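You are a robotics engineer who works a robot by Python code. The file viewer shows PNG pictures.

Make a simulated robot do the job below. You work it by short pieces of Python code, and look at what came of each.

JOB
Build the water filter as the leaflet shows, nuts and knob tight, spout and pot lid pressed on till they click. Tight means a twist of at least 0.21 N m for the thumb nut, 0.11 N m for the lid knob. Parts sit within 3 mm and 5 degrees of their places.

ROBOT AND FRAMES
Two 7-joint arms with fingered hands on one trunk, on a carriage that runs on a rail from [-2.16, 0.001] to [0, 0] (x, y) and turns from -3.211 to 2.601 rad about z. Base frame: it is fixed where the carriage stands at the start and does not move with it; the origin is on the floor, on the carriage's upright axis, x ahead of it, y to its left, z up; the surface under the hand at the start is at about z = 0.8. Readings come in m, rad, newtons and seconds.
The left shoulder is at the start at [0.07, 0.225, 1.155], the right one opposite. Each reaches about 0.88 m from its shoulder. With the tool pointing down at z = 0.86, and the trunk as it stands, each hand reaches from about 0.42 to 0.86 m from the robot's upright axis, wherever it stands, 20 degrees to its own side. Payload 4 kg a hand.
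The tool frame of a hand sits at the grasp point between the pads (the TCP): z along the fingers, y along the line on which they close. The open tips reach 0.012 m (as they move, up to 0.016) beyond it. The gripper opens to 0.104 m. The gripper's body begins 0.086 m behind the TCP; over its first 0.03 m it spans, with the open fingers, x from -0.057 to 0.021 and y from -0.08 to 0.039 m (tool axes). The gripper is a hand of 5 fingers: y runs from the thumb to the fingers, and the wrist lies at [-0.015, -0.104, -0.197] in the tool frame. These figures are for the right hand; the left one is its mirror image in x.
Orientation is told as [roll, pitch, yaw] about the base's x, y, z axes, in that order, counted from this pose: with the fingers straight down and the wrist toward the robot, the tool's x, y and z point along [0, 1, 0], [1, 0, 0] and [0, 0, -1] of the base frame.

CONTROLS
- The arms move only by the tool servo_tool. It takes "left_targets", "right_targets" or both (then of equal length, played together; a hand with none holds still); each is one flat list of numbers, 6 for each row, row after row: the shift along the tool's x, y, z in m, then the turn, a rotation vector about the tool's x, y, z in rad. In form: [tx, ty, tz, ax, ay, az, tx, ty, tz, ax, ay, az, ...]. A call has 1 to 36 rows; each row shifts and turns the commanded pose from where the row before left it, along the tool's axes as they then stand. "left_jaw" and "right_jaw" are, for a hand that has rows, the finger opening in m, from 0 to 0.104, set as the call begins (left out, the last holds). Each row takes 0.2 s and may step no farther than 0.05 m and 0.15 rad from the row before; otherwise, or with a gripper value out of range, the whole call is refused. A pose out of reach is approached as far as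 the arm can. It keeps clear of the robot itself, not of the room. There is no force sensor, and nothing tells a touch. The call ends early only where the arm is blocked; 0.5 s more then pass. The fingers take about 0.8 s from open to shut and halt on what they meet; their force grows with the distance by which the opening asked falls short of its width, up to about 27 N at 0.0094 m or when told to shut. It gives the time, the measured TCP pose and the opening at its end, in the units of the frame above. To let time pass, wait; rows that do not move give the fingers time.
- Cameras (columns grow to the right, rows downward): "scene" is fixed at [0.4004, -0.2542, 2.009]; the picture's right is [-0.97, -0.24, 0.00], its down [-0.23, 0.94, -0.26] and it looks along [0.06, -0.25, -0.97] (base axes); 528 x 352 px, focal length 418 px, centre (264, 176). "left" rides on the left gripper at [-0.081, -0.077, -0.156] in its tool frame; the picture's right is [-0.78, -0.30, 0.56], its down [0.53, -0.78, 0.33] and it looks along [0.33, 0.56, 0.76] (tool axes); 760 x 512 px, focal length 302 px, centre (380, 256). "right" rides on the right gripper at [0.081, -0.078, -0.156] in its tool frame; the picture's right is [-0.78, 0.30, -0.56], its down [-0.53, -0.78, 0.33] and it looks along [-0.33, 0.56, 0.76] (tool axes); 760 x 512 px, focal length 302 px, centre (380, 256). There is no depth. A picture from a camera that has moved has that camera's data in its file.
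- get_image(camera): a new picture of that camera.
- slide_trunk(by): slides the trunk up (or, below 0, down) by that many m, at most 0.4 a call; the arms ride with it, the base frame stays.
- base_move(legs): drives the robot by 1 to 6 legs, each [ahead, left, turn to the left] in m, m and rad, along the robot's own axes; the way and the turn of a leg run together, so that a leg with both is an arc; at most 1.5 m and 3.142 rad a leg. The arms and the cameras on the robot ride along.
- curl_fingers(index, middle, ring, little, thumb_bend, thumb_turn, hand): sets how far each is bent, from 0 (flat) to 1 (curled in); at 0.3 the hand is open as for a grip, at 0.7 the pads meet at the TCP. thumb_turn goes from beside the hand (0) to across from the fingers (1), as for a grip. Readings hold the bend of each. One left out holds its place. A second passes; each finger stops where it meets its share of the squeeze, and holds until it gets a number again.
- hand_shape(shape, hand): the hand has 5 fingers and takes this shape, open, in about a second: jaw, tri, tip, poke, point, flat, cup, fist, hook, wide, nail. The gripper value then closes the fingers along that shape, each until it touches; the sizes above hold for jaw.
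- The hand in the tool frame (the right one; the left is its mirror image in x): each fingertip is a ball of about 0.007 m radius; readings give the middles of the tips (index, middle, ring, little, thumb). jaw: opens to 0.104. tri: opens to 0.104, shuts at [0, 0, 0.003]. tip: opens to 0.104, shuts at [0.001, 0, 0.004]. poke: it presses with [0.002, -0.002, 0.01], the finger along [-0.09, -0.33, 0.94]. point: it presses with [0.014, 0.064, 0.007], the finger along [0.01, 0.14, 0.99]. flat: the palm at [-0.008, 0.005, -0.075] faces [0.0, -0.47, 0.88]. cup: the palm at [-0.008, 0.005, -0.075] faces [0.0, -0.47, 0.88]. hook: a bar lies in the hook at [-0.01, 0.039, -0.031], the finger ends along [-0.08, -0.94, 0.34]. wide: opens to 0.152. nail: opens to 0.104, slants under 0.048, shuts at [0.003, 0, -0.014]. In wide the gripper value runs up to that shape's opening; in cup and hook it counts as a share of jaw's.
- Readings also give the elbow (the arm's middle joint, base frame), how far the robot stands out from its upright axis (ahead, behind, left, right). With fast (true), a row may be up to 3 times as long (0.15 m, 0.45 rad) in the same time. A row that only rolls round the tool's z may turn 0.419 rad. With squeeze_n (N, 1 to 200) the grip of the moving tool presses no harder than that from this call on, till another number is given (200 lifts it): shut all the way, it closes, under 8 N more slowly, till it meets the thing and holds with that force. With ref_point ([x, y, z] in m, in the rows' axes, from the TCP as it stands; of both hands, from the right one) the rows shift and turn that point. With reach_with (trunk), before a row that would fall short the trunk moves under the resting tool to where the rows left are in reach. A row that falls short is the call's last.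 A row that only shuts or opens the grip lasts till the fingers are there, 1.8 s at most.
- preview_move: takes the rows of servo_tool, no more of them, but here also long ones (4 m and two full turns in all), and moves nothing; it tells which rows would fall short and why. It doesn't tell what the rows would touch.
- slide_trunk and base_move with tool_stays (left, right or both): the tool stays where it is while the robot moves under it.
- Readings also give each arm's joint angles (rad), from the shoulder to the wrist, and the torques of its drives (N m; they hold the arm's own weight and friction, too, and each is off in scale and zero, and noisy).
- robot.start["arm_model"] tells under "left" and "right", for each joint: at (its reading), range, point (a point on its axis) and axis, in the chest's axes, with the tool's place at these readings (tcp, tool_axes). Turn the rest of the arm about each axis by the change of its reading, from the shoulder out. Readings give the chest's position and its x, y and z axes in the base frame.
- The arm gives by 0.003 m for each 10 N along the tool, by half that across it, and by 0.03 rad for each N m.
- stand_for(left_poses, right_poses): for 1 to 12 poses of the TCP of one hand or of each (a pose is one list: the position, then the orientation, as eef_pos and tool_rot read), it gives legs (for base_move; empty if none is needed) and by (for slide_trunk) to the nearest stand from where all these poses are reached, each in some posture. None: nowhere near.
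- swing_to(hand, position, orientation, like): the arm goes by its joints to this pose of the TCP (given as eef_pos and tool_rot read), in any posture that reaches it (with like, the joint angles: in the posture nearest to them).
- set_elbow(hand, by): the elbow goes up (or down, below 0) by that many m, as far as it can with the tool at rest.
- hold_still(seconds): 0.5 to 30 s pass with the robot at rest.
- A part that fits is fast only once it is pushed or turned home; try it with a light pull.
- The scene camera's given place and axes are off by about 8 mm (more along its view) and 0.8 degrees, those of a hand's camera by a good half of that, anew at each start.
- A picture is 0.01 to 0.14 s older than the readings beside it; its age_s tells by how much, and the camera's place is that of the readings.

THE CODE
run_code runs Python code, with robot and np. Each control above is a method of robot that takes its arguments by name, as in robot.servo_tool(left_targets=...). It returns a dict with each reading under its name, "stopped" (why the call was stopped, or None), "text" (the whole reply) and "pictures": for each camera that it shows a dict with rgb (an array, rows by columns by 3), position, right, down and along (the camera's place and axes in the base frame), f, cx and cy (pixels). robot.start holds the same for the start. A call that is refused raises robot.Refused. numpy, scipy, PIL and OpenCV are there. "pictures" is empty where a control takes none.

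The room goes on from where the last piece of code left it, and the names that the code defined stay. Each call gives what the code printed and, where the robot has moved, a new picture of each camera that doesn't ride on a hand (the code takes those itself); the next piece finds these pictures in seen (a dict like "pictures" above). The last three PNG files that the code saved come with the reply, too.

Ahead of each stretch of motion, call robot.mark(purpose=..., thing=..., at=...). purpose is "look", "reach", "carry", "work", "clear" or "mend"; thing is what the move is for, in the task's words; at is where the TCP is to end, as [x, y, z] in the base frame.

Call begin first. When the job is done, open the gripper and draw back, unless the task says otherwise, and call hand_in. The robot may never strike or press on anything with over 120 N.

Request:
begin()

```text
The code runs in /workdir/runs/start0.
time_s: 0.0
left_eef_pos: [0.6157, -0.0983, 1.2262]
left_tool_rot: [0.001, 0.0, 0.001]
left_gripper_width: 0.1035
left_shape: jaw
left_bend: [0.3, 0.3, 0.3, 0.3, 0.3, 0.97]
left_fingertips: [[-0.006, 0.0579, 0.0029], [0.0112, 0.0584, 0.0043], [0.0279, 0.0599, -0.0009], [0.0434, 0.0577, -0.0206], [-0.0003, -0.0582, 0.0024]]
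left_joint angles: [1.756, -0.209, -0.833, 0.969, 0.682, -1.881, 0.846]
left_joint torques: [17.35, 1.11, 3.66, 1.73, -0.57, 0.46, -0.02]
left_elbow: [0.3934, 0.1378, 1.2279]
right_eef_pos: [0.361, -0.4495, 1.0972]
right_tool_rot: [-0.001, 0.0, 0.0]
right_gripper_width: 0.1038
right_shape: jaw
right_bend: [0.3, 0.3, 0.3, 0.3, 0.3, 0.97]
right_fingertips: [[0.0057, 0.0581, 0.0035], [-0.0113, 0.0587, 0.0032], [-0.0278, 0.0591, 0.0001], [-0.043, 0.0568, -0.019], [0.0001, -0.059, 0.0023]]
right_joint angles: [-0.019, 1.183, 0.885, 2.203, 1.424, -1.892, 0.333]
right_joint torques: [4.69, 13.77, 3.71, 0.35, -0.19, 0.91, 0.02]
right_elbow: [0.0807, -0.5453, 1.0418]
trunk travel left (down, up): [-0.65, 0.29]
robot x, y, heading: [-0.0008, 0.0013, -0.004]
stands out: [0.693, 2.38, 0.29, 0.615]
chest position: [-0.0011, 0.0009, 1.1545]
chest axes: [[1.0, 0.0, 0.0], [0.0, 1.0, 0.0], [0.0, 0.0, 1.0]]
at 0 s; pictures: scene
```

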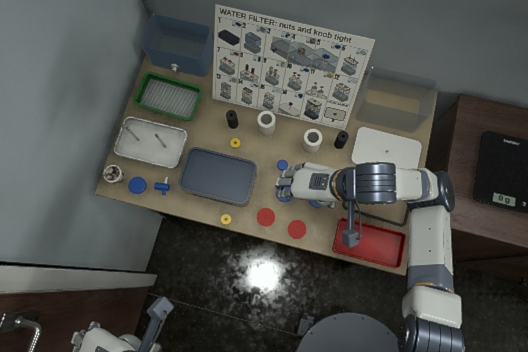

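```python
from PIL import Image
import json
print({k:(type(v)) for k,v in robot.start.items()})
print(robot.start['arm_model'])
for c in ['scene','left','right']:
    r=robot.get_image(camera=c)
    p=r['pictures'][c]
    print(c,{k:v for k,v in p.items() if k!='rgb'})
    im=Image.fromarray(p['rgb'])
    s=3 if c=='scene' else 2
    im.resize((im.width*s,im.height*s),Image.LANCZOS).save(f'{c}.png')
print(r['text'])
```

```text
{'stopped': <class 'NoneType'>, 'text': <class 'str'>, 'time_s': <class 'float'>, 'left_eef_pos': <class 'list'>, 'left_tool_rot': <class 'list'>, 'left_gripper_width': <class 'float'>, 'left_shape': <class 'str'>, 'left_bend': <class 'list'>, 'left_fingertips': <class 'list'>, 'left_joint angles': <class 'list'>, 'left_joint torques': <class 'list'>, 'left_elbow': <class 'list'>, 'right_eef_pos': <class 'list'>, 'right_tool_rot': <class 'list'>, 'right_gripper_width': <class 'float'>, 'right_shape': <class 'str'>, 'right_bend': <class 'list'>, 'right_fingertips': <class 'list'>, 'right_joint angles': <class 'list'>, 'right_joint torques': <class 'list'>, 'right_elbow': <class 'list'>, 'trunk travel left (down, up)': <class 'list'>, 'robot x, y, heading': <class 'list'>, 'stands out': <class 'list'>, 'chest position': <class 'list'>, 'chest axes': <class 'list'>, 'pictures': <class 'dict'>, 'arm_model': <class 'dict'>}
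{'left': {'at': [1.75528, -0.20857, -0.832, 0.96779, 0.68207, -1.88216, 0.84701], 'range': [[-1.15192, 2.96706], [-0.40143, 2.56563], [-2.56563, 2.56563], [0.03491, 2.51327], [-2.86234, 2.86234], [-2.00713, 2.00713], [-3.00197, 3.00197]], 'point': [[0.07, 0.155, 0.0], [0.07, 0.225, 0.0], [0.1681, 0.2039, 0.0183], [0.3915, 0.1401, 0.0737], [0.4432, 0.0719, 0.1333], [0.5127, -0.0833, 0.2691], [0.5458, -0.0833, 0.2251]], 'axis': [[0.0, -1.0, 0.0], [-0.1834, 0.0, 0.983], [-0.9617, 0.2071, -0.1794], [-0.0015, -0.6588, -0.7523], [-0.3197, 0.7132, -0.6238], [-0.5985, -0.6624, -0.4506], [-0.6013, -0.0003, 0.799]], 'slides': [False, False, False, False, False, False, False], 'tcp': [0.617, -0.0983, 0.0718], 'tool_axes': [[-0.0003, 1.0, 0.0001], [1.0, 0.0003, -0.0006], [-0.0006, 0.0001, -1.0]]}, 'right': {'at': [-0.01972, 1.18246, 0.88523, 2.20226, 1.42454, -1.89141, 0.33266], 'range': [[-1.15192, 2.96706], [-0.40143, 2.56563], [-2.56563, 2.56563], [0.03491, 2.51327], [-2.86234, 2.86234], [-2.00713, 2.00713], [-3.00197, 3.00197]], 'point': [[0.07, -0.155, 0.0], [0.07, -0.225, 0.0], [0.0692, -0.3194, -0.0386], [0.0804, -0.5456, -0.1146], [0.1418, -0.5322, -0.0314], [0.2564, -0.4648, 0.1409], [0.2895, -0.4648, 0.097]], 'axis': [[0.0, -1.0, 0.0], [-0.9998, 0.0, 0.0197], [-0.0075, -0.9256, -0.3785], [-0.7624, -0.2397, 0.6011], [0.5267, 0.3099, 0.7916], [0.2608, -0.9452, 0.1965], [0.6018, 0.0001, -0.7987]], 'slides': [False, False, False, False, False, False, False], 'tcp': [0.3609, -0.4498, -0.0564], 'tool_axes': [[0.0, 1.0, 0.0001], [1.0, 0.0, 0.0], [0.0, 0.0001, -1.0]]}}
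scene {'position': array([ 0.4004, -0.2542,  2.009 ]), 'right': array([-0.9708, -0.2398,  0.    ]), 'down': array([-0.2314,  0.9371, -0.2614]), 'along': array([ 0.0627, -0.2538, -0.9652]), 'f': 418.3, 'cx': 264.0, 'cy': 176.0, 'age_s': 0.12}
left {'position': array([ 0.5391, -0.1793,  1.3827]), 'right': array([-0.2956, -0.7766, -0.5564]), 'down': array([-0.7766,  0.5345, -0.3334]), 'along': array([ 0.5563,  0.3336, -0.7611]), 'f': 301.9, 'cx': 380.0, 'cy': 256.0, 'age_s': 0.028}
right {'position': array([ 0.2828, -0.3672,  1.2537]), 'right': array([ 0.2957, -0.7762,  0.5568]), 'down': array([-0.7763, -0.5349, -0.3334]), 'along': array([ 0.5566, -0.3337, -0.7608]), 'f': 301.9, 'cx': 380.0, 'cy': 256.0, 'age_s': 0.031}
taken
at 0 s; pictures: scene.png, left.png, right.png
```

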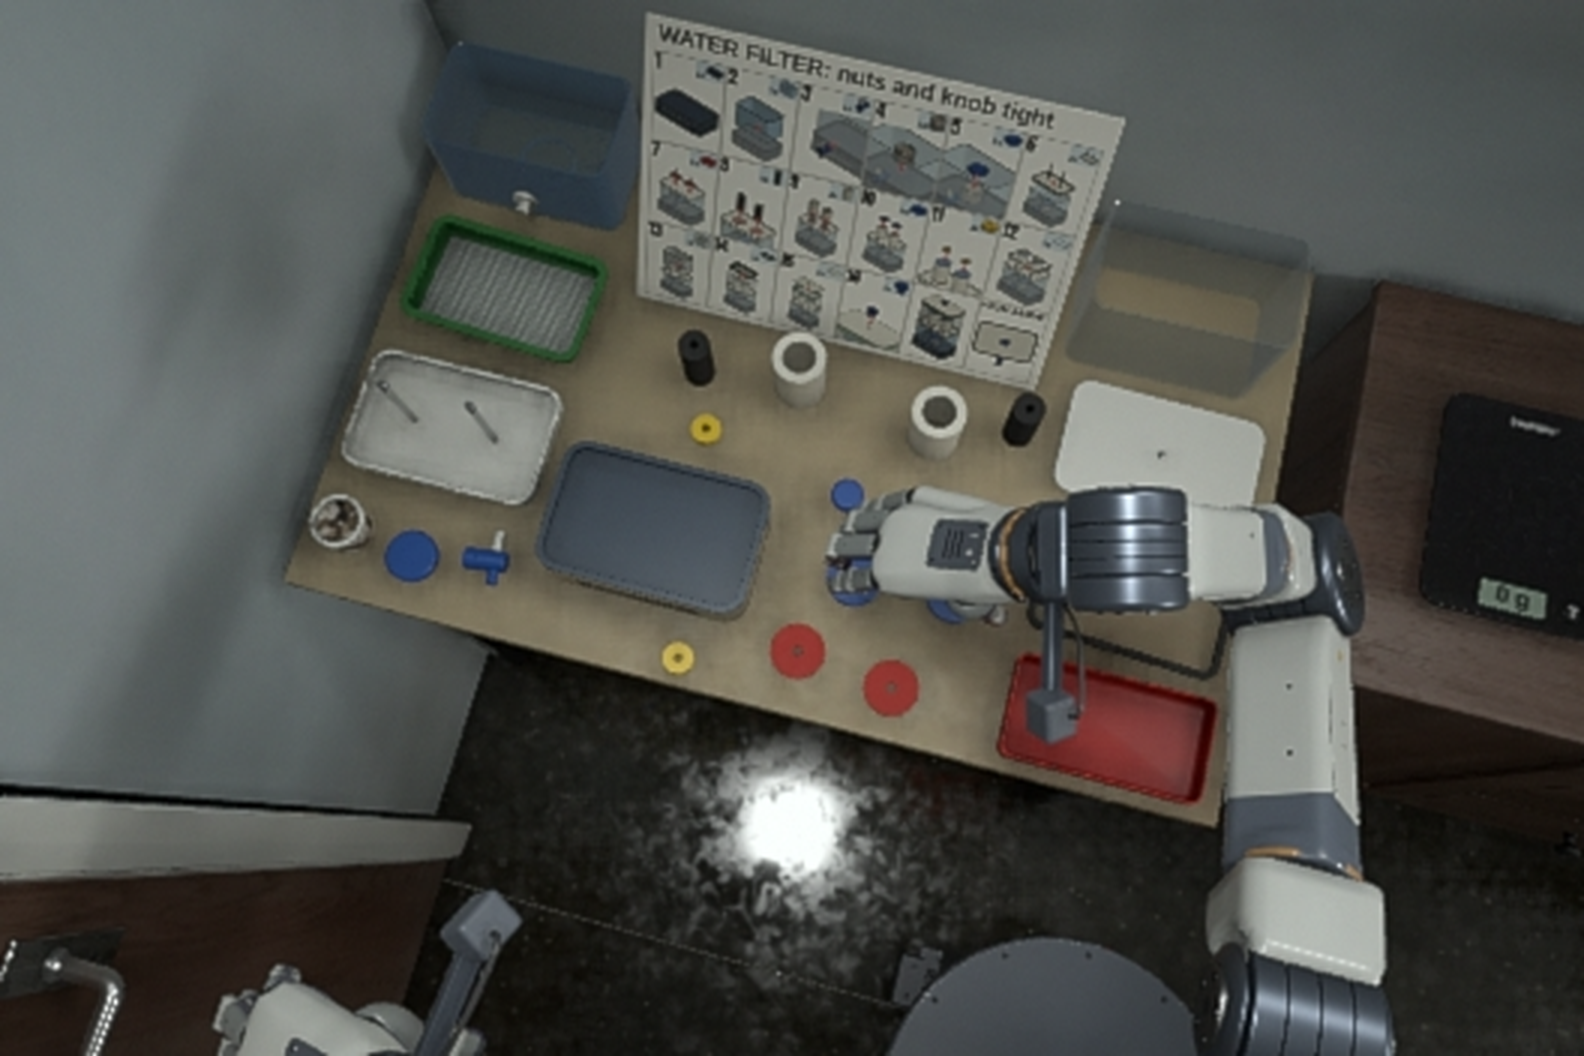

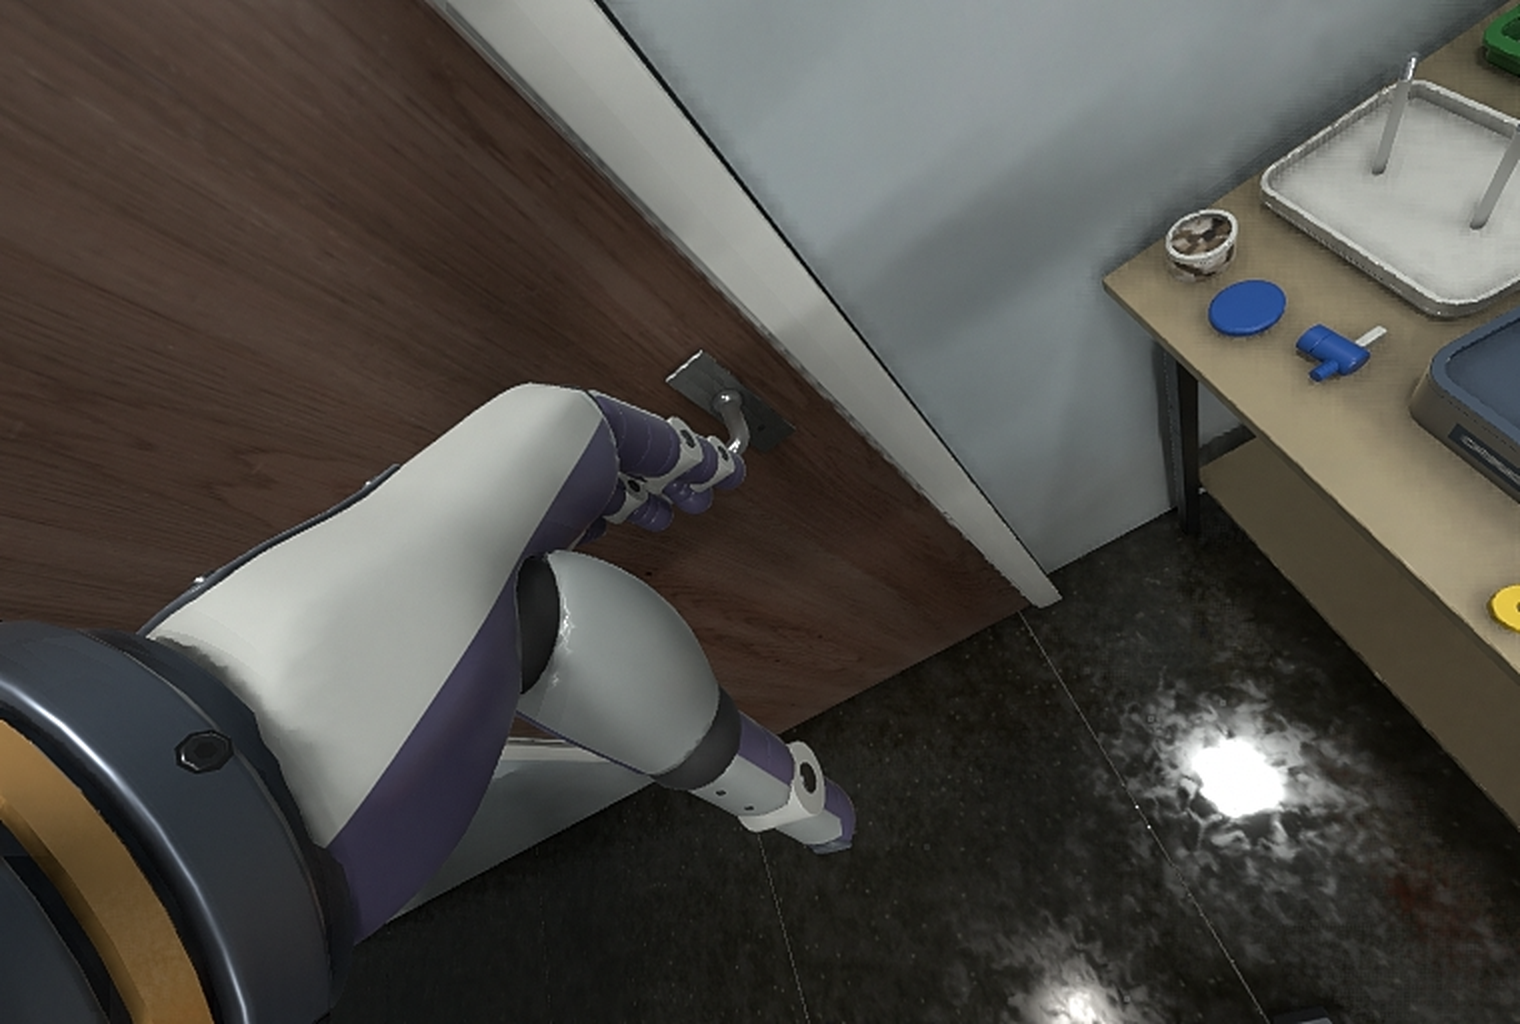

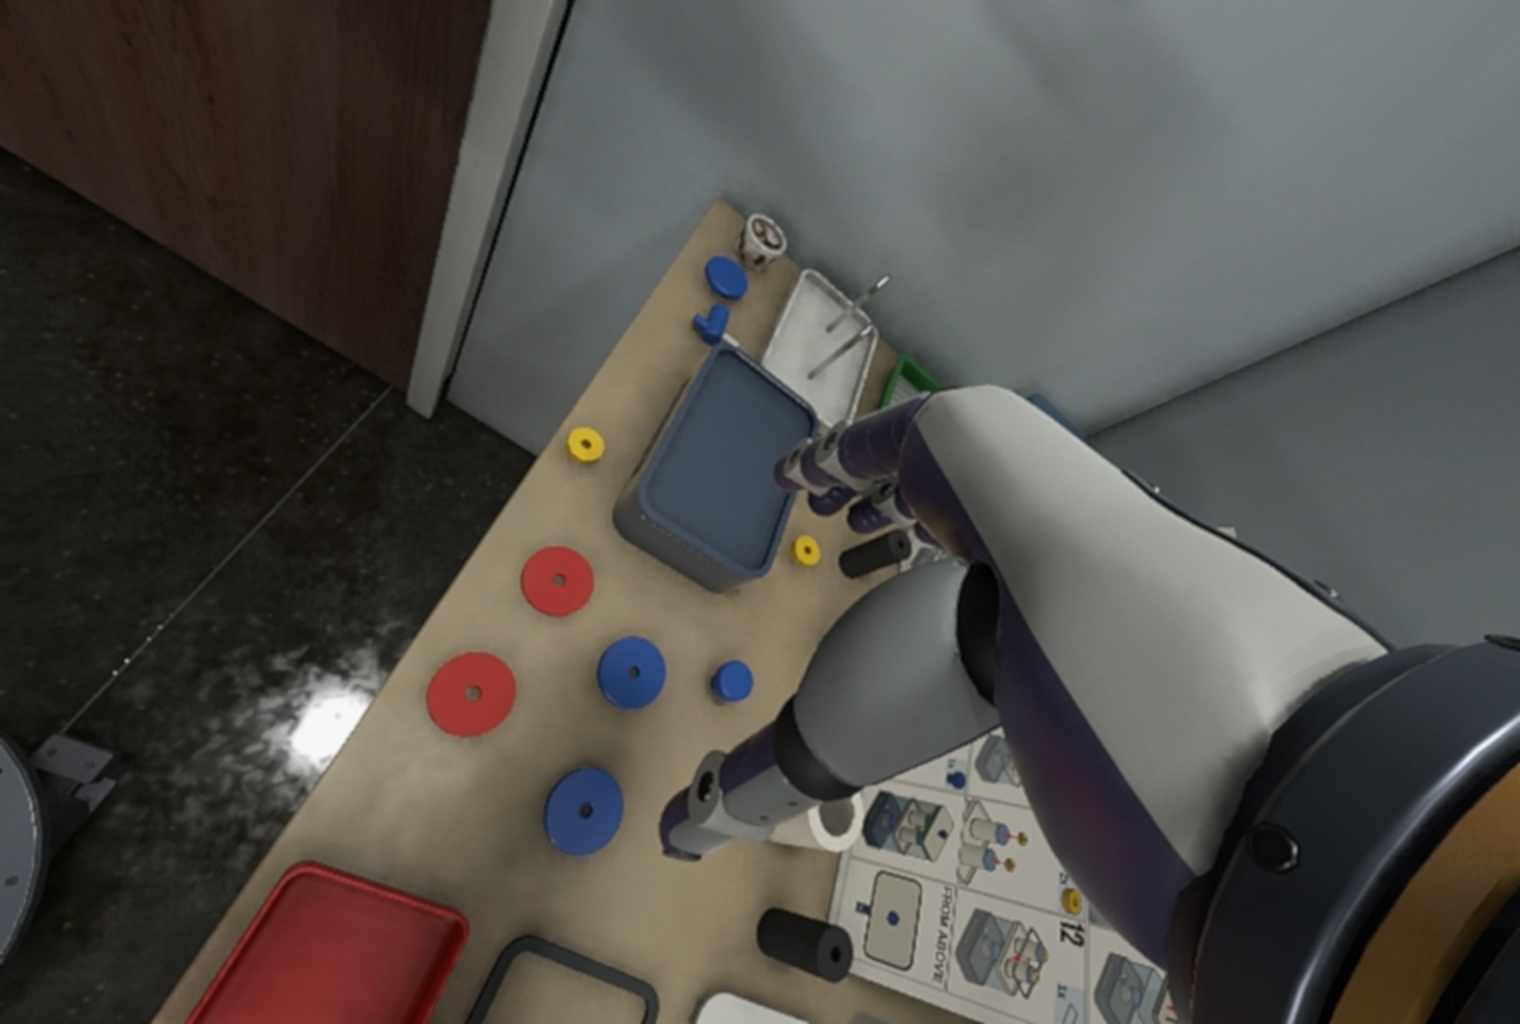

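```python
import datetime, cv2
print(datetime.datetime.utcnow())
def grab(c,n=1):
    acc=None
    for i in range(n):
        r=robot.get_image(camera=c); p=r['pictures'][c]
        acc=p['rgb'].astype(float) if acc is None else acc+p['rgb']
    p=dict(p); p['rgb']=(acc/n).round().astype(np.uint8)
    return p
def crop(p,box,s,name):
    im=Image.fromarray(p['rgb'] if isinstance(p,dict) else p).crop(box)
    im.resize((int(im.width*s),int(im.height*s)),Image.BICUBIC).save(name)
S0=grab('scene',6);L0=grab('left',3);R0=grab('right',3)
crop(S0,(205,0,385,135),8,'a.png')
crop(R0,(400,340,620,512),6,'b.png')
crop(L0,(540,0,760,330),4,'c.png')
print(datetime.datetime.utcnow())
```

```text
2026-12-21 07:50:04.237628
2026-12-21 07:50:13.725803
at 0 s; pictures: a.png, b.png, c.png
```

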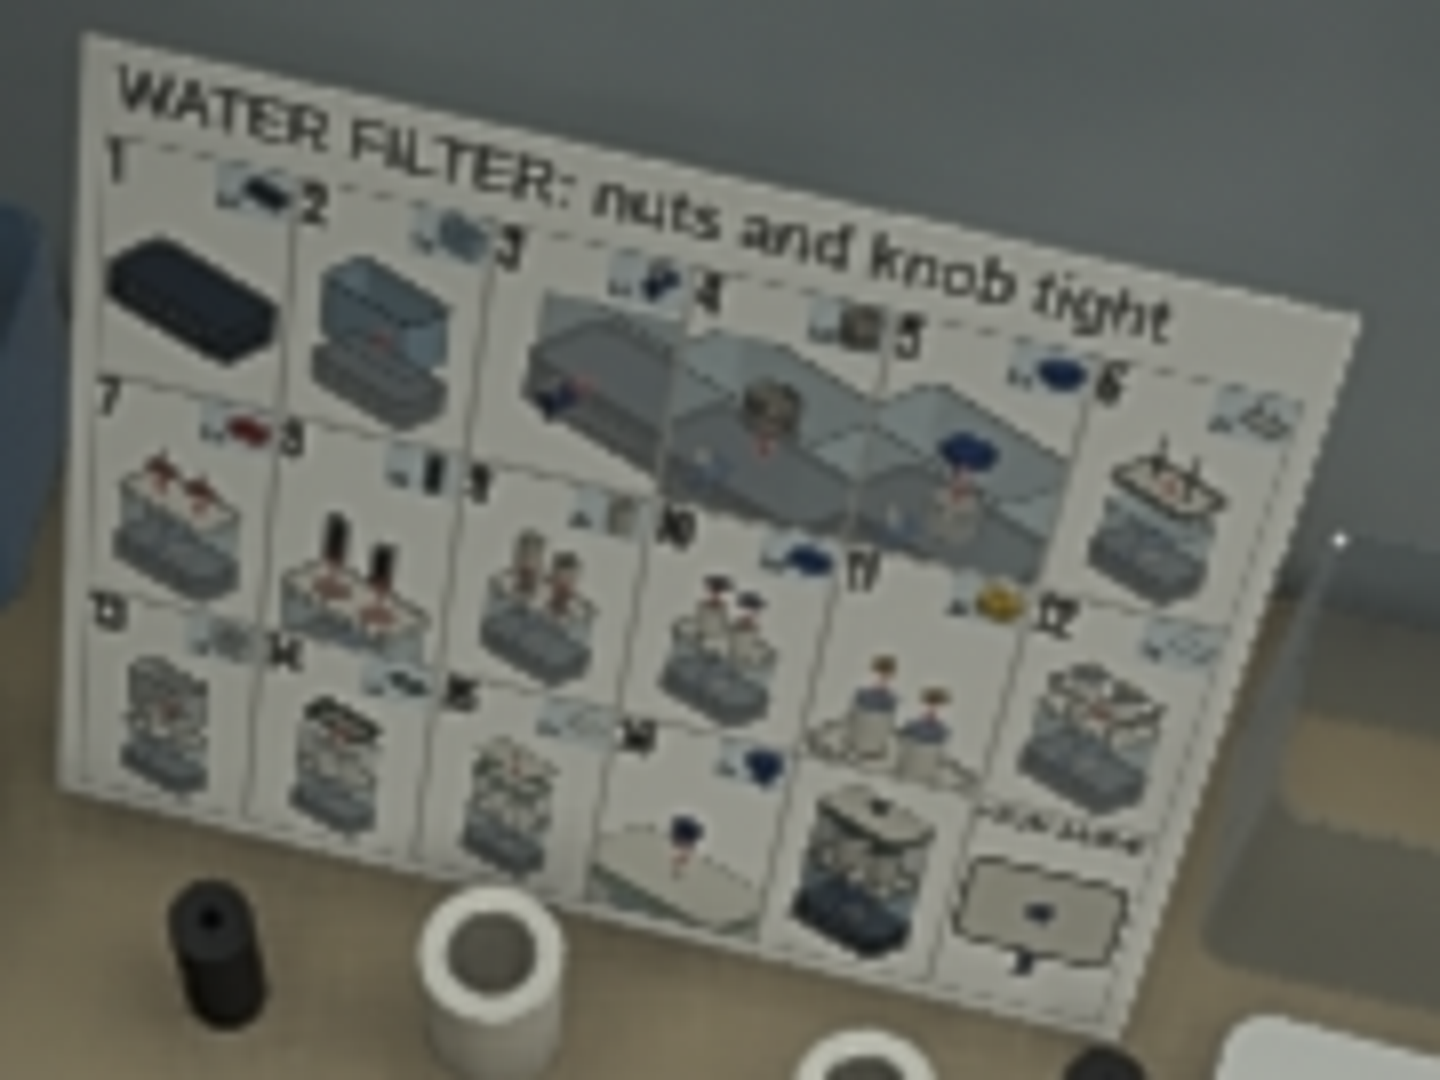

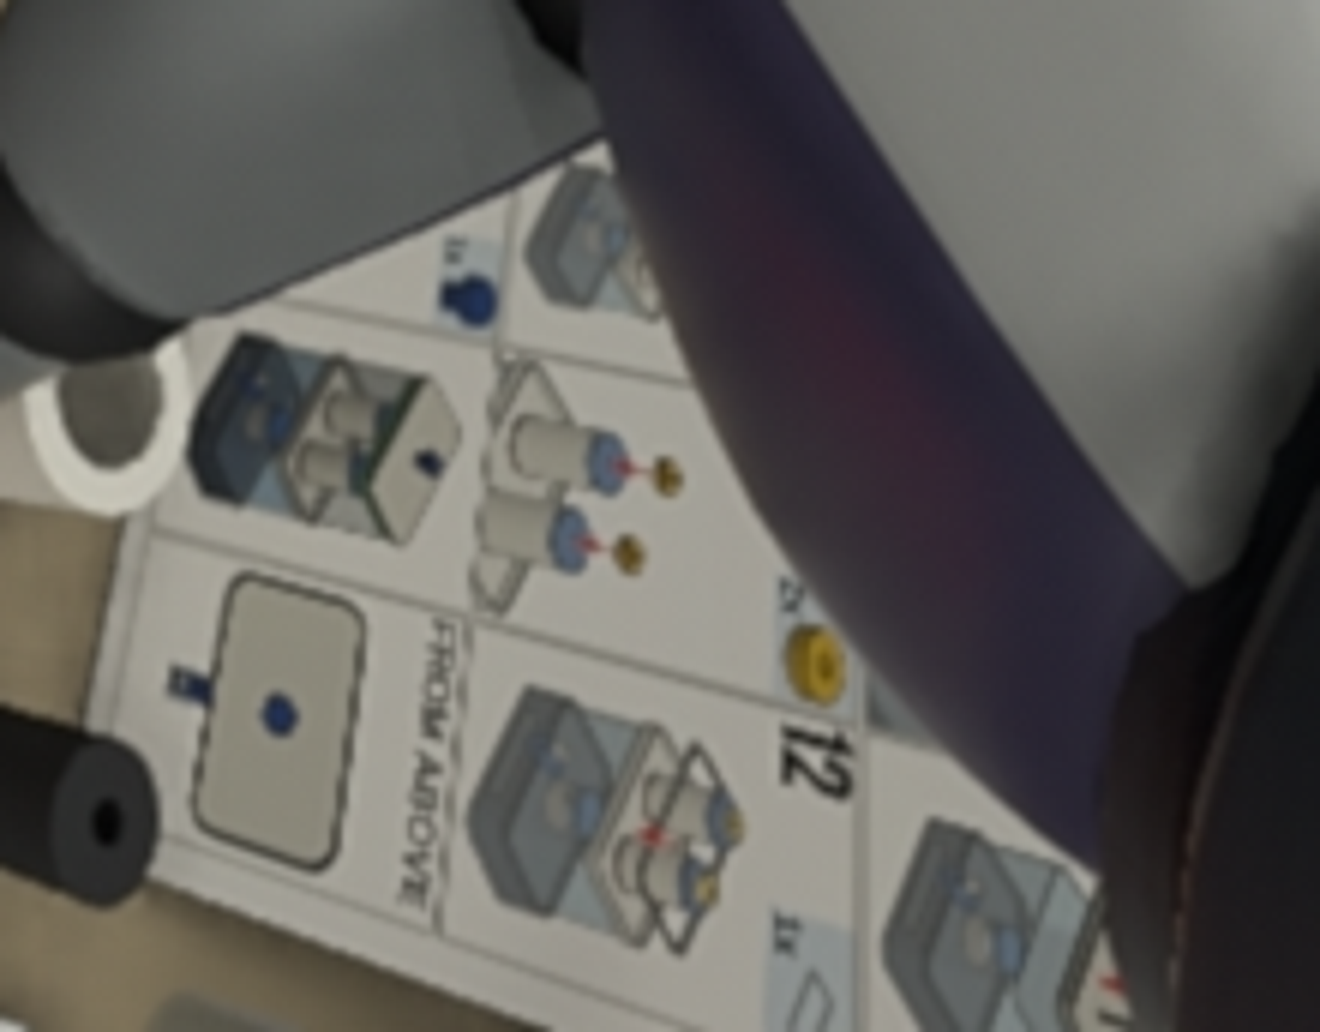

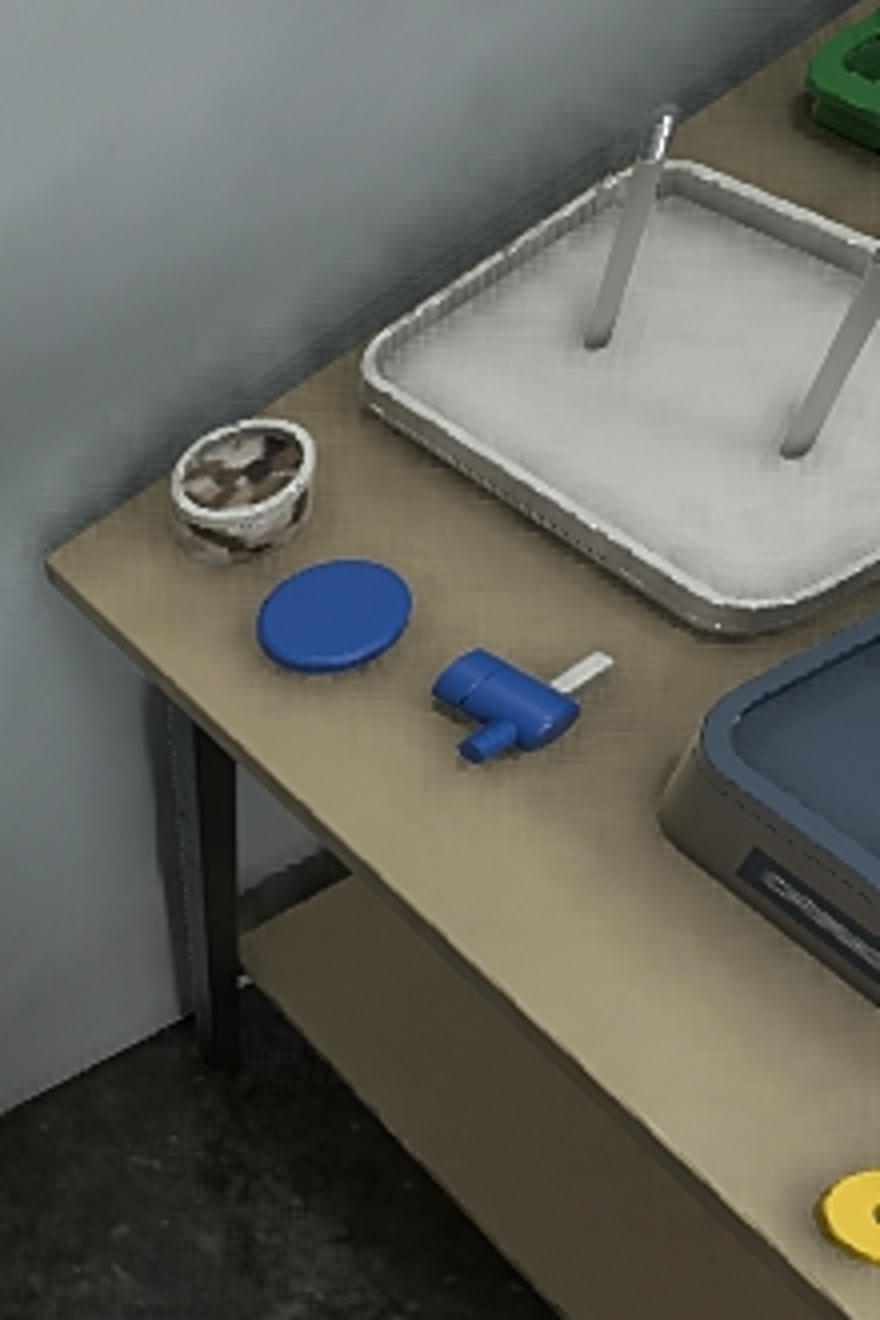

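```python
from scipy.spatial.transform import Rotation as Rot
from PIL import ImageDraw
np.set_printoptions(precision=4,suppress=True,linewidth=160)
def ray(p,u,v):
    d=np.array(p['along'])+(u-p['cx'])/p['f']*np.array(p['right'])+(v-p['cy'])/p['f']*np.array(p['down'])
    return np.array(p['position']),d/np.linalg.norm(d)
def onz(p,u,v,z):
    o,d=ray(p,u,v); return o+d*(z-o[2])/d[2]
def proj(p,X):
    X=np.asarray(X,float)-np.array(p['position'])
    z=X@np.array(p['along'])
    return np.stack([p['cx']+p['f']*(X@np.array(p['right']))/z,p['cy']+p['f']*(X@np.array(p['down']))/z],-1)
def tri(obs):
    A=np.zeros((3,3));b=np.zeros(3)
    for p,u,v in obs:
        o,d=ray(p,u,v);M=np.eye(3)-np.outer(d,d);A+=M;b+=M@o
    X=np.linalg.solve(A,b)
    return X,[np.round(proj(p,X)-[u,v],1) for p,u,v in obs]
def ortho(p,z,x0,x1,y0,y1,res,name=None,grid=0.05):
    # picture right = -x, down = +y
    xs=np.arange(x1,x0,-res);ys=np.arange(y0,y1,res)
    XX,YY=np.meshgrid(xs,ys)
    P=np.stack([XX,YY,np.full_like(XX,z)],-1)
    uv=proj(p,P).astype(np.float32)-0.5
    im=cv2.remap(p['rgb'],uv[...,0],uv[...,1],cv2.INTER_CUBIC)
    I=Image.fromarray(im);d=ImageDraw.Draw(I,'RGBA')
    if grid:
        for x in np.arange(np.ceil(x0/grid)*grid,x1,grid):
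            u=(x1-x)/res;d.line([(u,0),(u,I.height)],fill=(255,255,0,60));d.text((u+2,2),f'{x:.2f}',fill=(255,255,0,255))
        for y in np.arange(np.ceil(y0/grid)*grid,y1,grid):
            v=(y-y0)/res;d.line([(0,v),(I.width,v)],fill=(255,255,0,60));d.text((2,v+2),f'{y:.2f}',fill=(255,255,0,255))
    if name:I.save(name)
    return I
ortho(S0,0.8,-0.3,1.1,-1.15,-0.2,0.0009,'a.png')
print(tri([(S0,678/3,657/3),(R0,586/2,444/2)]))
print(tri([(S0,797/3,651/3),(R0,558/2,580/2)]))
print(tri([(S0,891/3,687/3),(R0,473/2,693/2)]))
print(tri([(S0,411/3,556/3),(R0,726/2,276/2),(L0,1247/2,306/2)]))
print(tri([(S0,286/3,581/3),(R0,722/2,199/2),(L0,1104/2,281/2)]))
print(tri([(S0,1030/3,406/3),(R0,835/2,954/2)]))
print(tri([(S0,706/3,428/3),(R0,807/2,550/2)]))
print(tri([(S0,847/3,493/3),(R0,735/2,681/2)]))
```

```text
(array([ 0.5482, -0.4023,  0.8387]), [array([-0.4,  4.2]), array([7.4, 2.9])])
(array([ 0.4423, -0.4359,  0.8339]), [array([-0.6,  4. ]), array([7.7, 3. ])])
(array([ 0.3488, -0.4208,  0.8629]), [array([-0.1,  3.8]), array([9.2, 1.9])])
(array([ 0.8361, -0.4316,  0.8188]), [array([-3.3,  5.7]), array([4. , 3.7]), array([ 6.1, -2.1])])
(array([ 0.9495, -0.3798,  0.8105]), [array([-3.3,  5.8]), array([2.1, 2.7]), array([ 6.4, -3.4])])
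(array([ 0.2856, -0.7384,  0.8356]), [array([-3.1,  0.3]), array([0.7, 7.6])])
(array([ 0.5915, -0.6333,  0.8197]), [array([-2.8,  3.8]), array([5.2, 5.2])])
(array([ 0.44  , -0.6038,  0.8177]), [array([-3. ,  3.1]), array([4.8, 6.4])])
at 0 s; pictures: a.png
```

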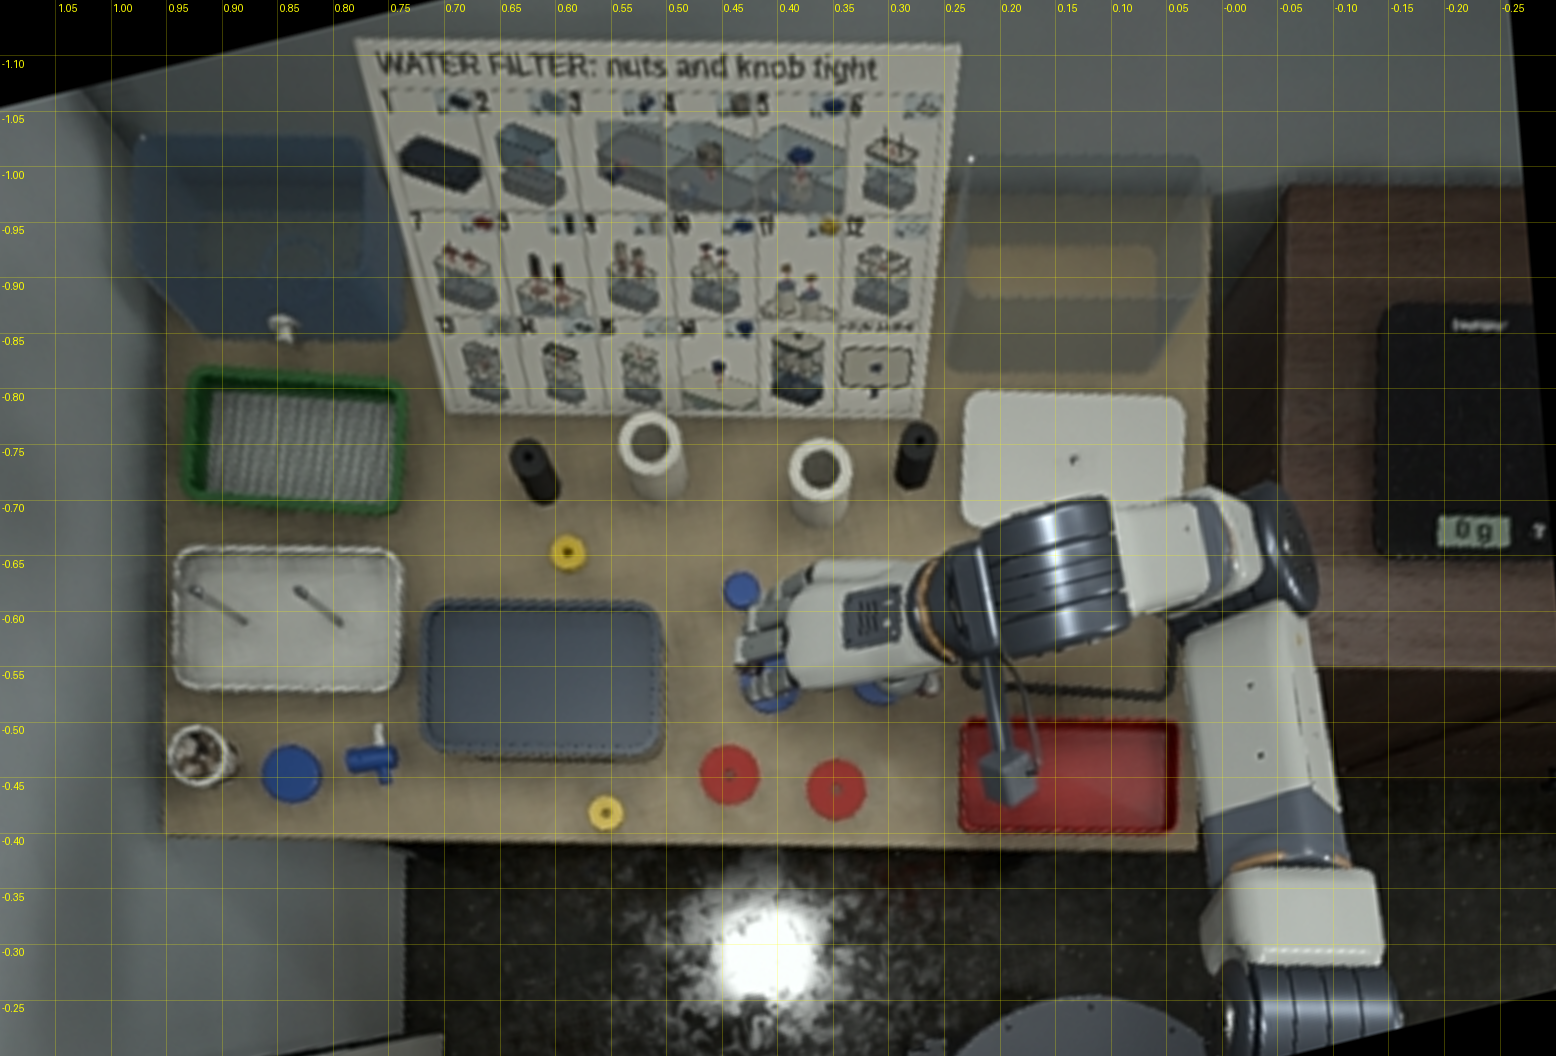

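```python
R_0=np.array([[0,1,0],[1,0,0],[0,0,-1.]])  # columns: tool x,y,z
def rpy2R(r): return Rot.from_euler('xyz',r).as_matrix()@R_0
def R2rpy(R): return Rot.from_matrix(R@R_0.T).as_euler('xyz')
for pos in [(0.76,-0.85,0.88),(0.74,-0.83,0.88),(0.72,-0.81,0.88),(0.8,-0.7,0.85),(0.91,-0.45,0.83),(0.62,-0.53,0.9)]:
    yaw=np.arctan2(pos[1],pos[0])
    for pitch in [0,-0.5,-1.08]:
        out=[]
        for h in ['left','right']:
            try:
                r=robot.stand_for(**{h+'_poses':[list(pos)+[0,pitch,yaw]]})
                out.append(r['text'].replace('\n',' | ')[:110])
            except Exception as e: out.append(str(e)[:100])
        print(pos,pitch,out)
crop(S0,(120,0,230,130),9,'a.png')
crop(S0,(330,50,450,180),9,'b.png')
crop(S0,(85,100,205,220),9,'c.png')
```

```text
(0.76, -0.85, 0.88) 0 ['legs: None | by: None', 'legs: None | by: None']
(0.76, -0.85, 0.88) -0.5 ['legs: None | by: None', 'legs: None | by: None']
(0.76, -0.85, 0.88) -1.08 ['legs: None | by: None', 'legs: None | by: None']
(0.74, -0.83, 0.88) 0 ['legs: None | by: None', 'legs: None | by: None']
(0.74, -0.83, 0.88) -0.5 ['legs: None | by: None', 'legs: None | by: None']
(0.74, -0.83, 0.88) -1.08 ['legs: None | by: None', 'legs: None | by: None']
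(0.72, -0.81, 0.88) 0 ['legs: None | by: None', 'legs: None | by: None']
(0.72, -0.81, 0.88) -0.5 ['legs: None | by: None', 'legs: None | by: None']
(0.72, -0.81, 0.88) -1.08 ['legs: None | by: None', 'legs: [[0.0, 0.0, 0.524]] | by: -0.3']
(0.8, -0.7, 0.85) 0 ['legs: None | by: None', 'legs: None | by: None']
(0.8, -0.7, 0.85) -0.5 ['legs: None | by: None', 'legs: None | by: None']
(0.8, -0.7, 0.85) -1.08 ['legs: None | by: None', 'legs: [[0.0, 0.0, 0.524]] | by: -0.3']
(0.91, -0.45, 0.83) 0 ['legs: None | by: None', 'legs: None | by: None']
(0.91, -0.45, 0.83) -0.5 ['legs: [[0.0, 0.0, -1.571]] | by: -0.2', 'legs: [[0.0, 0.0, 0.524]] | by: -0.2']
(0.91, -0.45, 0.83) -1.08 ['legs: [[0.0, 0.0, -1.571]] | by: -0.3', 'legs: [[0.0, 0.0, 0.524]] | by: -0.3']
(0.62, -0.53, 0.9) 0 ['legs: [[0.0, 0.0, -1.571]] | by: 0.0', 'legs: [] | by: 0.0']
(0.62, -0.53, 0.9) -0.5 ['legs: [[0.0, 0.0, -1.047]] | by: -0.1', 'legs: [] | by: 0.0']
(0.62, -0.53, 0.9) -1.08 ['legs: [[0.0, 0.0, -1.047]] | by: -0.1', 'legs: [] | by: 0.0']
at 0 s; pictures: scene, a.png, b.png, c.png
```

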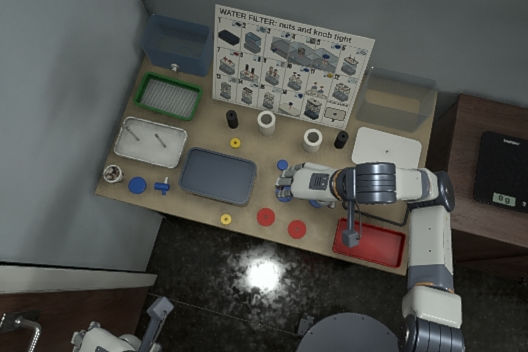

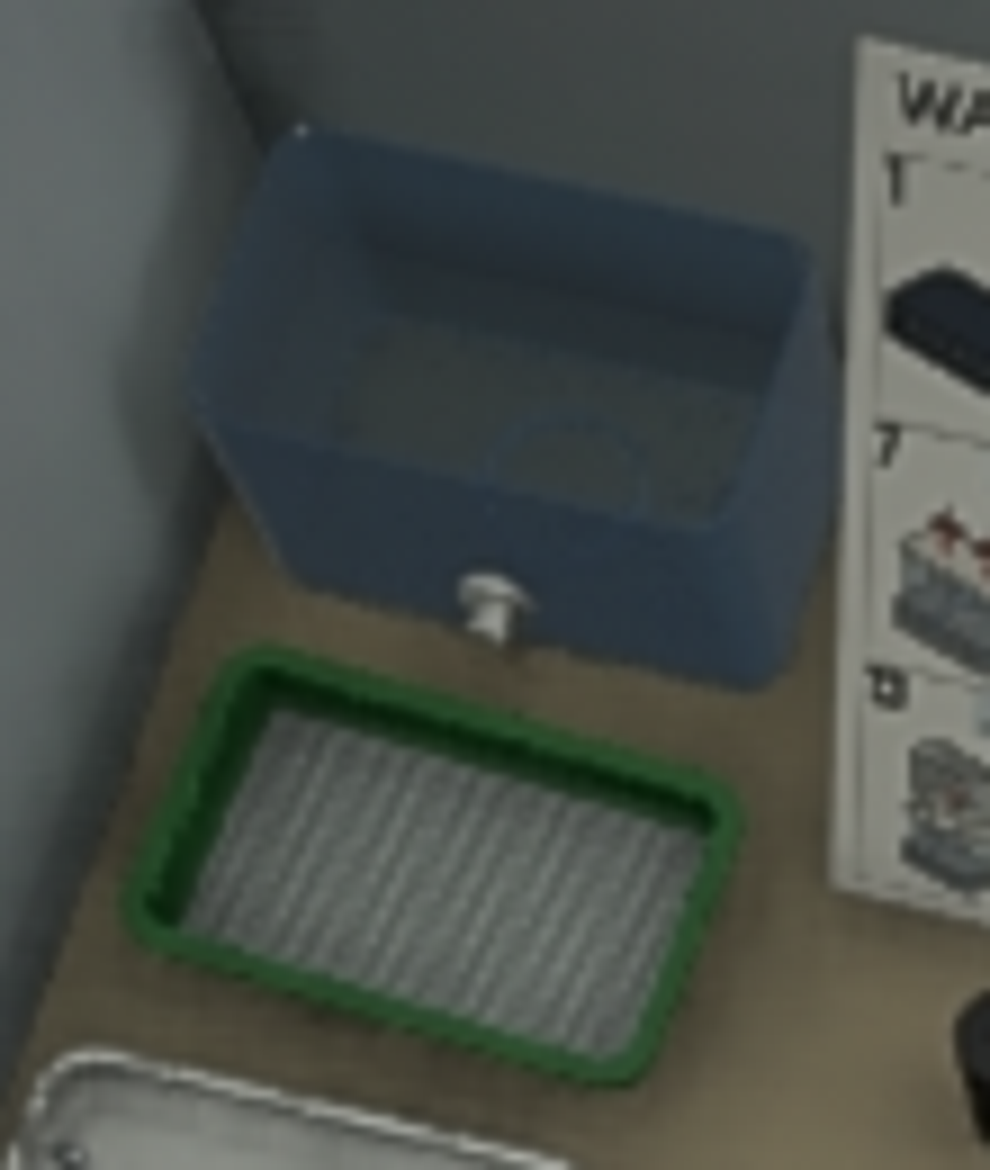

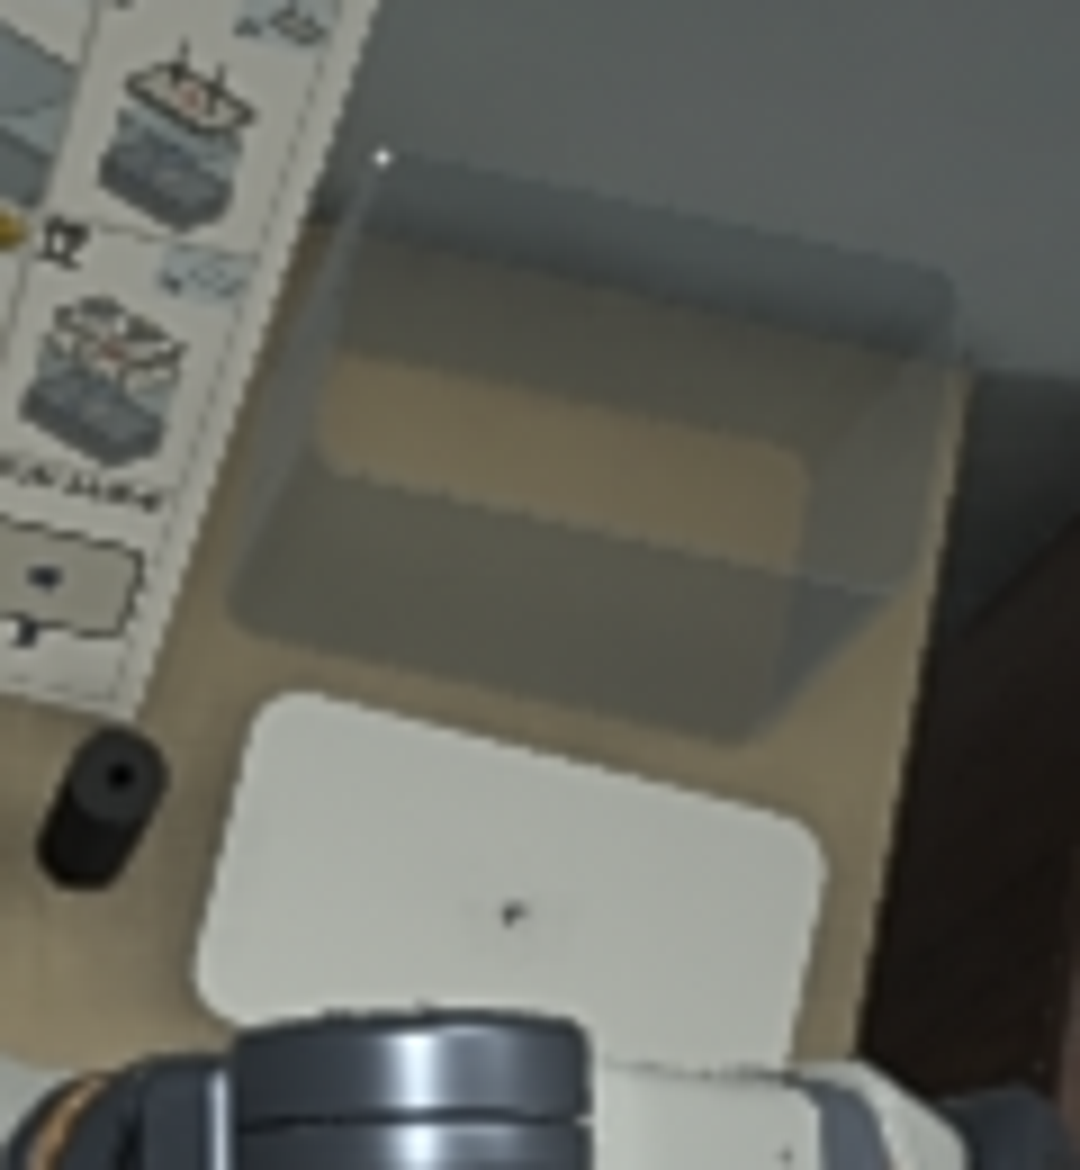

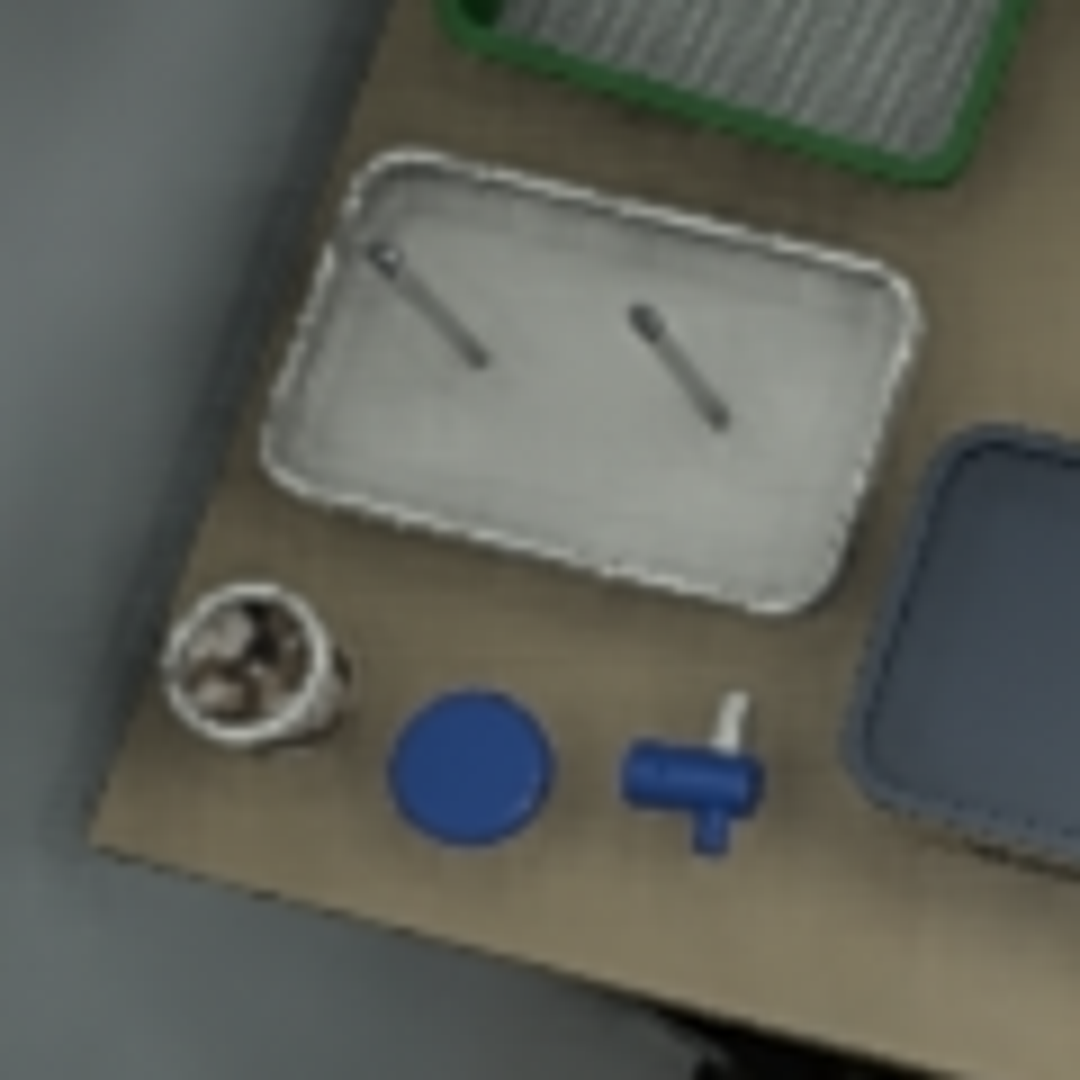

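```python
AM=robot.start['arm_model']
def fk_chest(h,q,full=False):
    m=AM[h];R=np.eye(3);t=np.zeros(3);pts=[];axs=[]
    for i in range(7):
        a=np.array(m['axis'][i]);a=a/np.linalg.norm(a);p=np.array(m['point'][i])
        pts.append(R@p+t);axs.append(R@a)
        Ri=Rot.from_rotvec(a*(q[i]-m['at'][i])).as_matrix()
        t=R@(p-Ri@p)+t;R=R@Ri
    T=np.array(m['tool_axes']).T
    P=R@np.array(m['tcp'])+t
    if full: return P,R@T,np.array(pts),np.array(axs)
    return P,R@T
for h in ['left','right']:
    print(h,fk_chest(h,robot.start[h+'_joint angles']))
    P,R,pts,axs=fk_chest(h,np.zeros(7),True)
    print(P,'\n',R,'\n',pts,'\n',axs)
    for e in [0.035,0.1,0.2,0.3,0.4,0.5]:
        q=np.zeros(7);q[3]=e
        P,R,pts,axs=fk_chest(h,q,True);print(e,np.linalg.norm(pts[5]-pts[1]),np.linalg.norm(P-pts[5]))
crop(R0,(270,90,480,310),6,'a.png')
crop(R0,(80,260,440,512),4,'b.png')
crop(S0,(170,95,430,280),6,'c.png')
```

```text
left (array([ 0.6168, -0.0989,  0.0722]), array([[ 0.0021,  1.    ,  0.0019],
       [ 1.    , -0.0021,  0.0011],
       [ 0.0011,  0.0019, -1.    ]]))
[ 0.0348  0.2099 -0.8803] 
 [[ 0.      0.7986 -0.6018]
 [ 1.     -0.0001 -0.0001]
 [-0.0001 -0.6018 -0.7986]] 
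 [[ 0.07    0.155   0.    ]
 [ 0.07    0.225   0.    ]
 [ 0.07    0.225  -0.102 ]
 [ 0.09    0.225  -0.34  ]
 [ 0.07    0.225  -0.4423]
 [ 0.0701  0.2249 -0.66  ]
 [ 0.0701  0.2249 -0.715 ]] 
 [[ 0.     -1.      0.    ]
 [ 1.      0.     -0.    ]
 [ 0.0001  0.      1.    ]
 [ 0.     -1.      0.    ]
 [ 0.      0.0001  1.    ]
 [-0.     -1.      0.0001]
 [ 0.0001  0.0001  1.    ]]
0.035 0.660569280471301 0.22367325541613317
0.1 0.6611446852760365 0.223673255416133
0.2 0.6606676964699566 0.22367325541613306
0.3 0.6585408993979184 0.2236732554161333
0.4 0.6547696247141376 0.22367325541613314
0.5 0.6493633253053485 0.22367325541613312
right (array([ 0.3608, -0.4498, -0.0562]), array([[ 0.0003,  1.    ,  0.0003],
       [ 1.    , -0.0003, -0.0012],
       [-0.0012,  0.0003, -1.    ]]))
[ 0.0349 -0.2101 -0.8805] 
 [[-0.      0.7986 -0.6018]
 [ 1.      0.0001  0.    ]
 [ 0.     -0.6018 -0.7986]] 
 [[ 0.07   -0.155   0.    ]
 [ 0.07   -0.225   0.    ]
 [ 0.07   -0.225  -0.102 ]
 [ 0.09   -0.225  -0.34  ]
 [ 0.0701 -0.225  -0.4424]
 [ 0.0701 -0.225  -0.66  ]
 [ 0.0702 -0.2251 -0.715 ]] 
 [[ 0.     -1.      0.    ]
 [-1.      0.     -0.    ]
 [-0.     -0.0001 -1.    ]
 [-0.     -1.      0.    ]
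 [ 0.     -0.     -1.    ]
 [ 0.0001 -1.      0.    ]
 [-0.      0.0001 -1.    ]]
0.035 0.6606139025250247 0.2237690093292577
0.1 0.6611853951989547 0.22376900932925808
0.2 0.6607023084486975 0.2237690093292579
0.3 0.6585693308622276 0.22376900932925792
0.4 0.6547918086227341 0.22376900932925786
0.5 0.6493792103462466 0.22376900932925783
at 0 s; pictures: a.png, b.png, c.png
```

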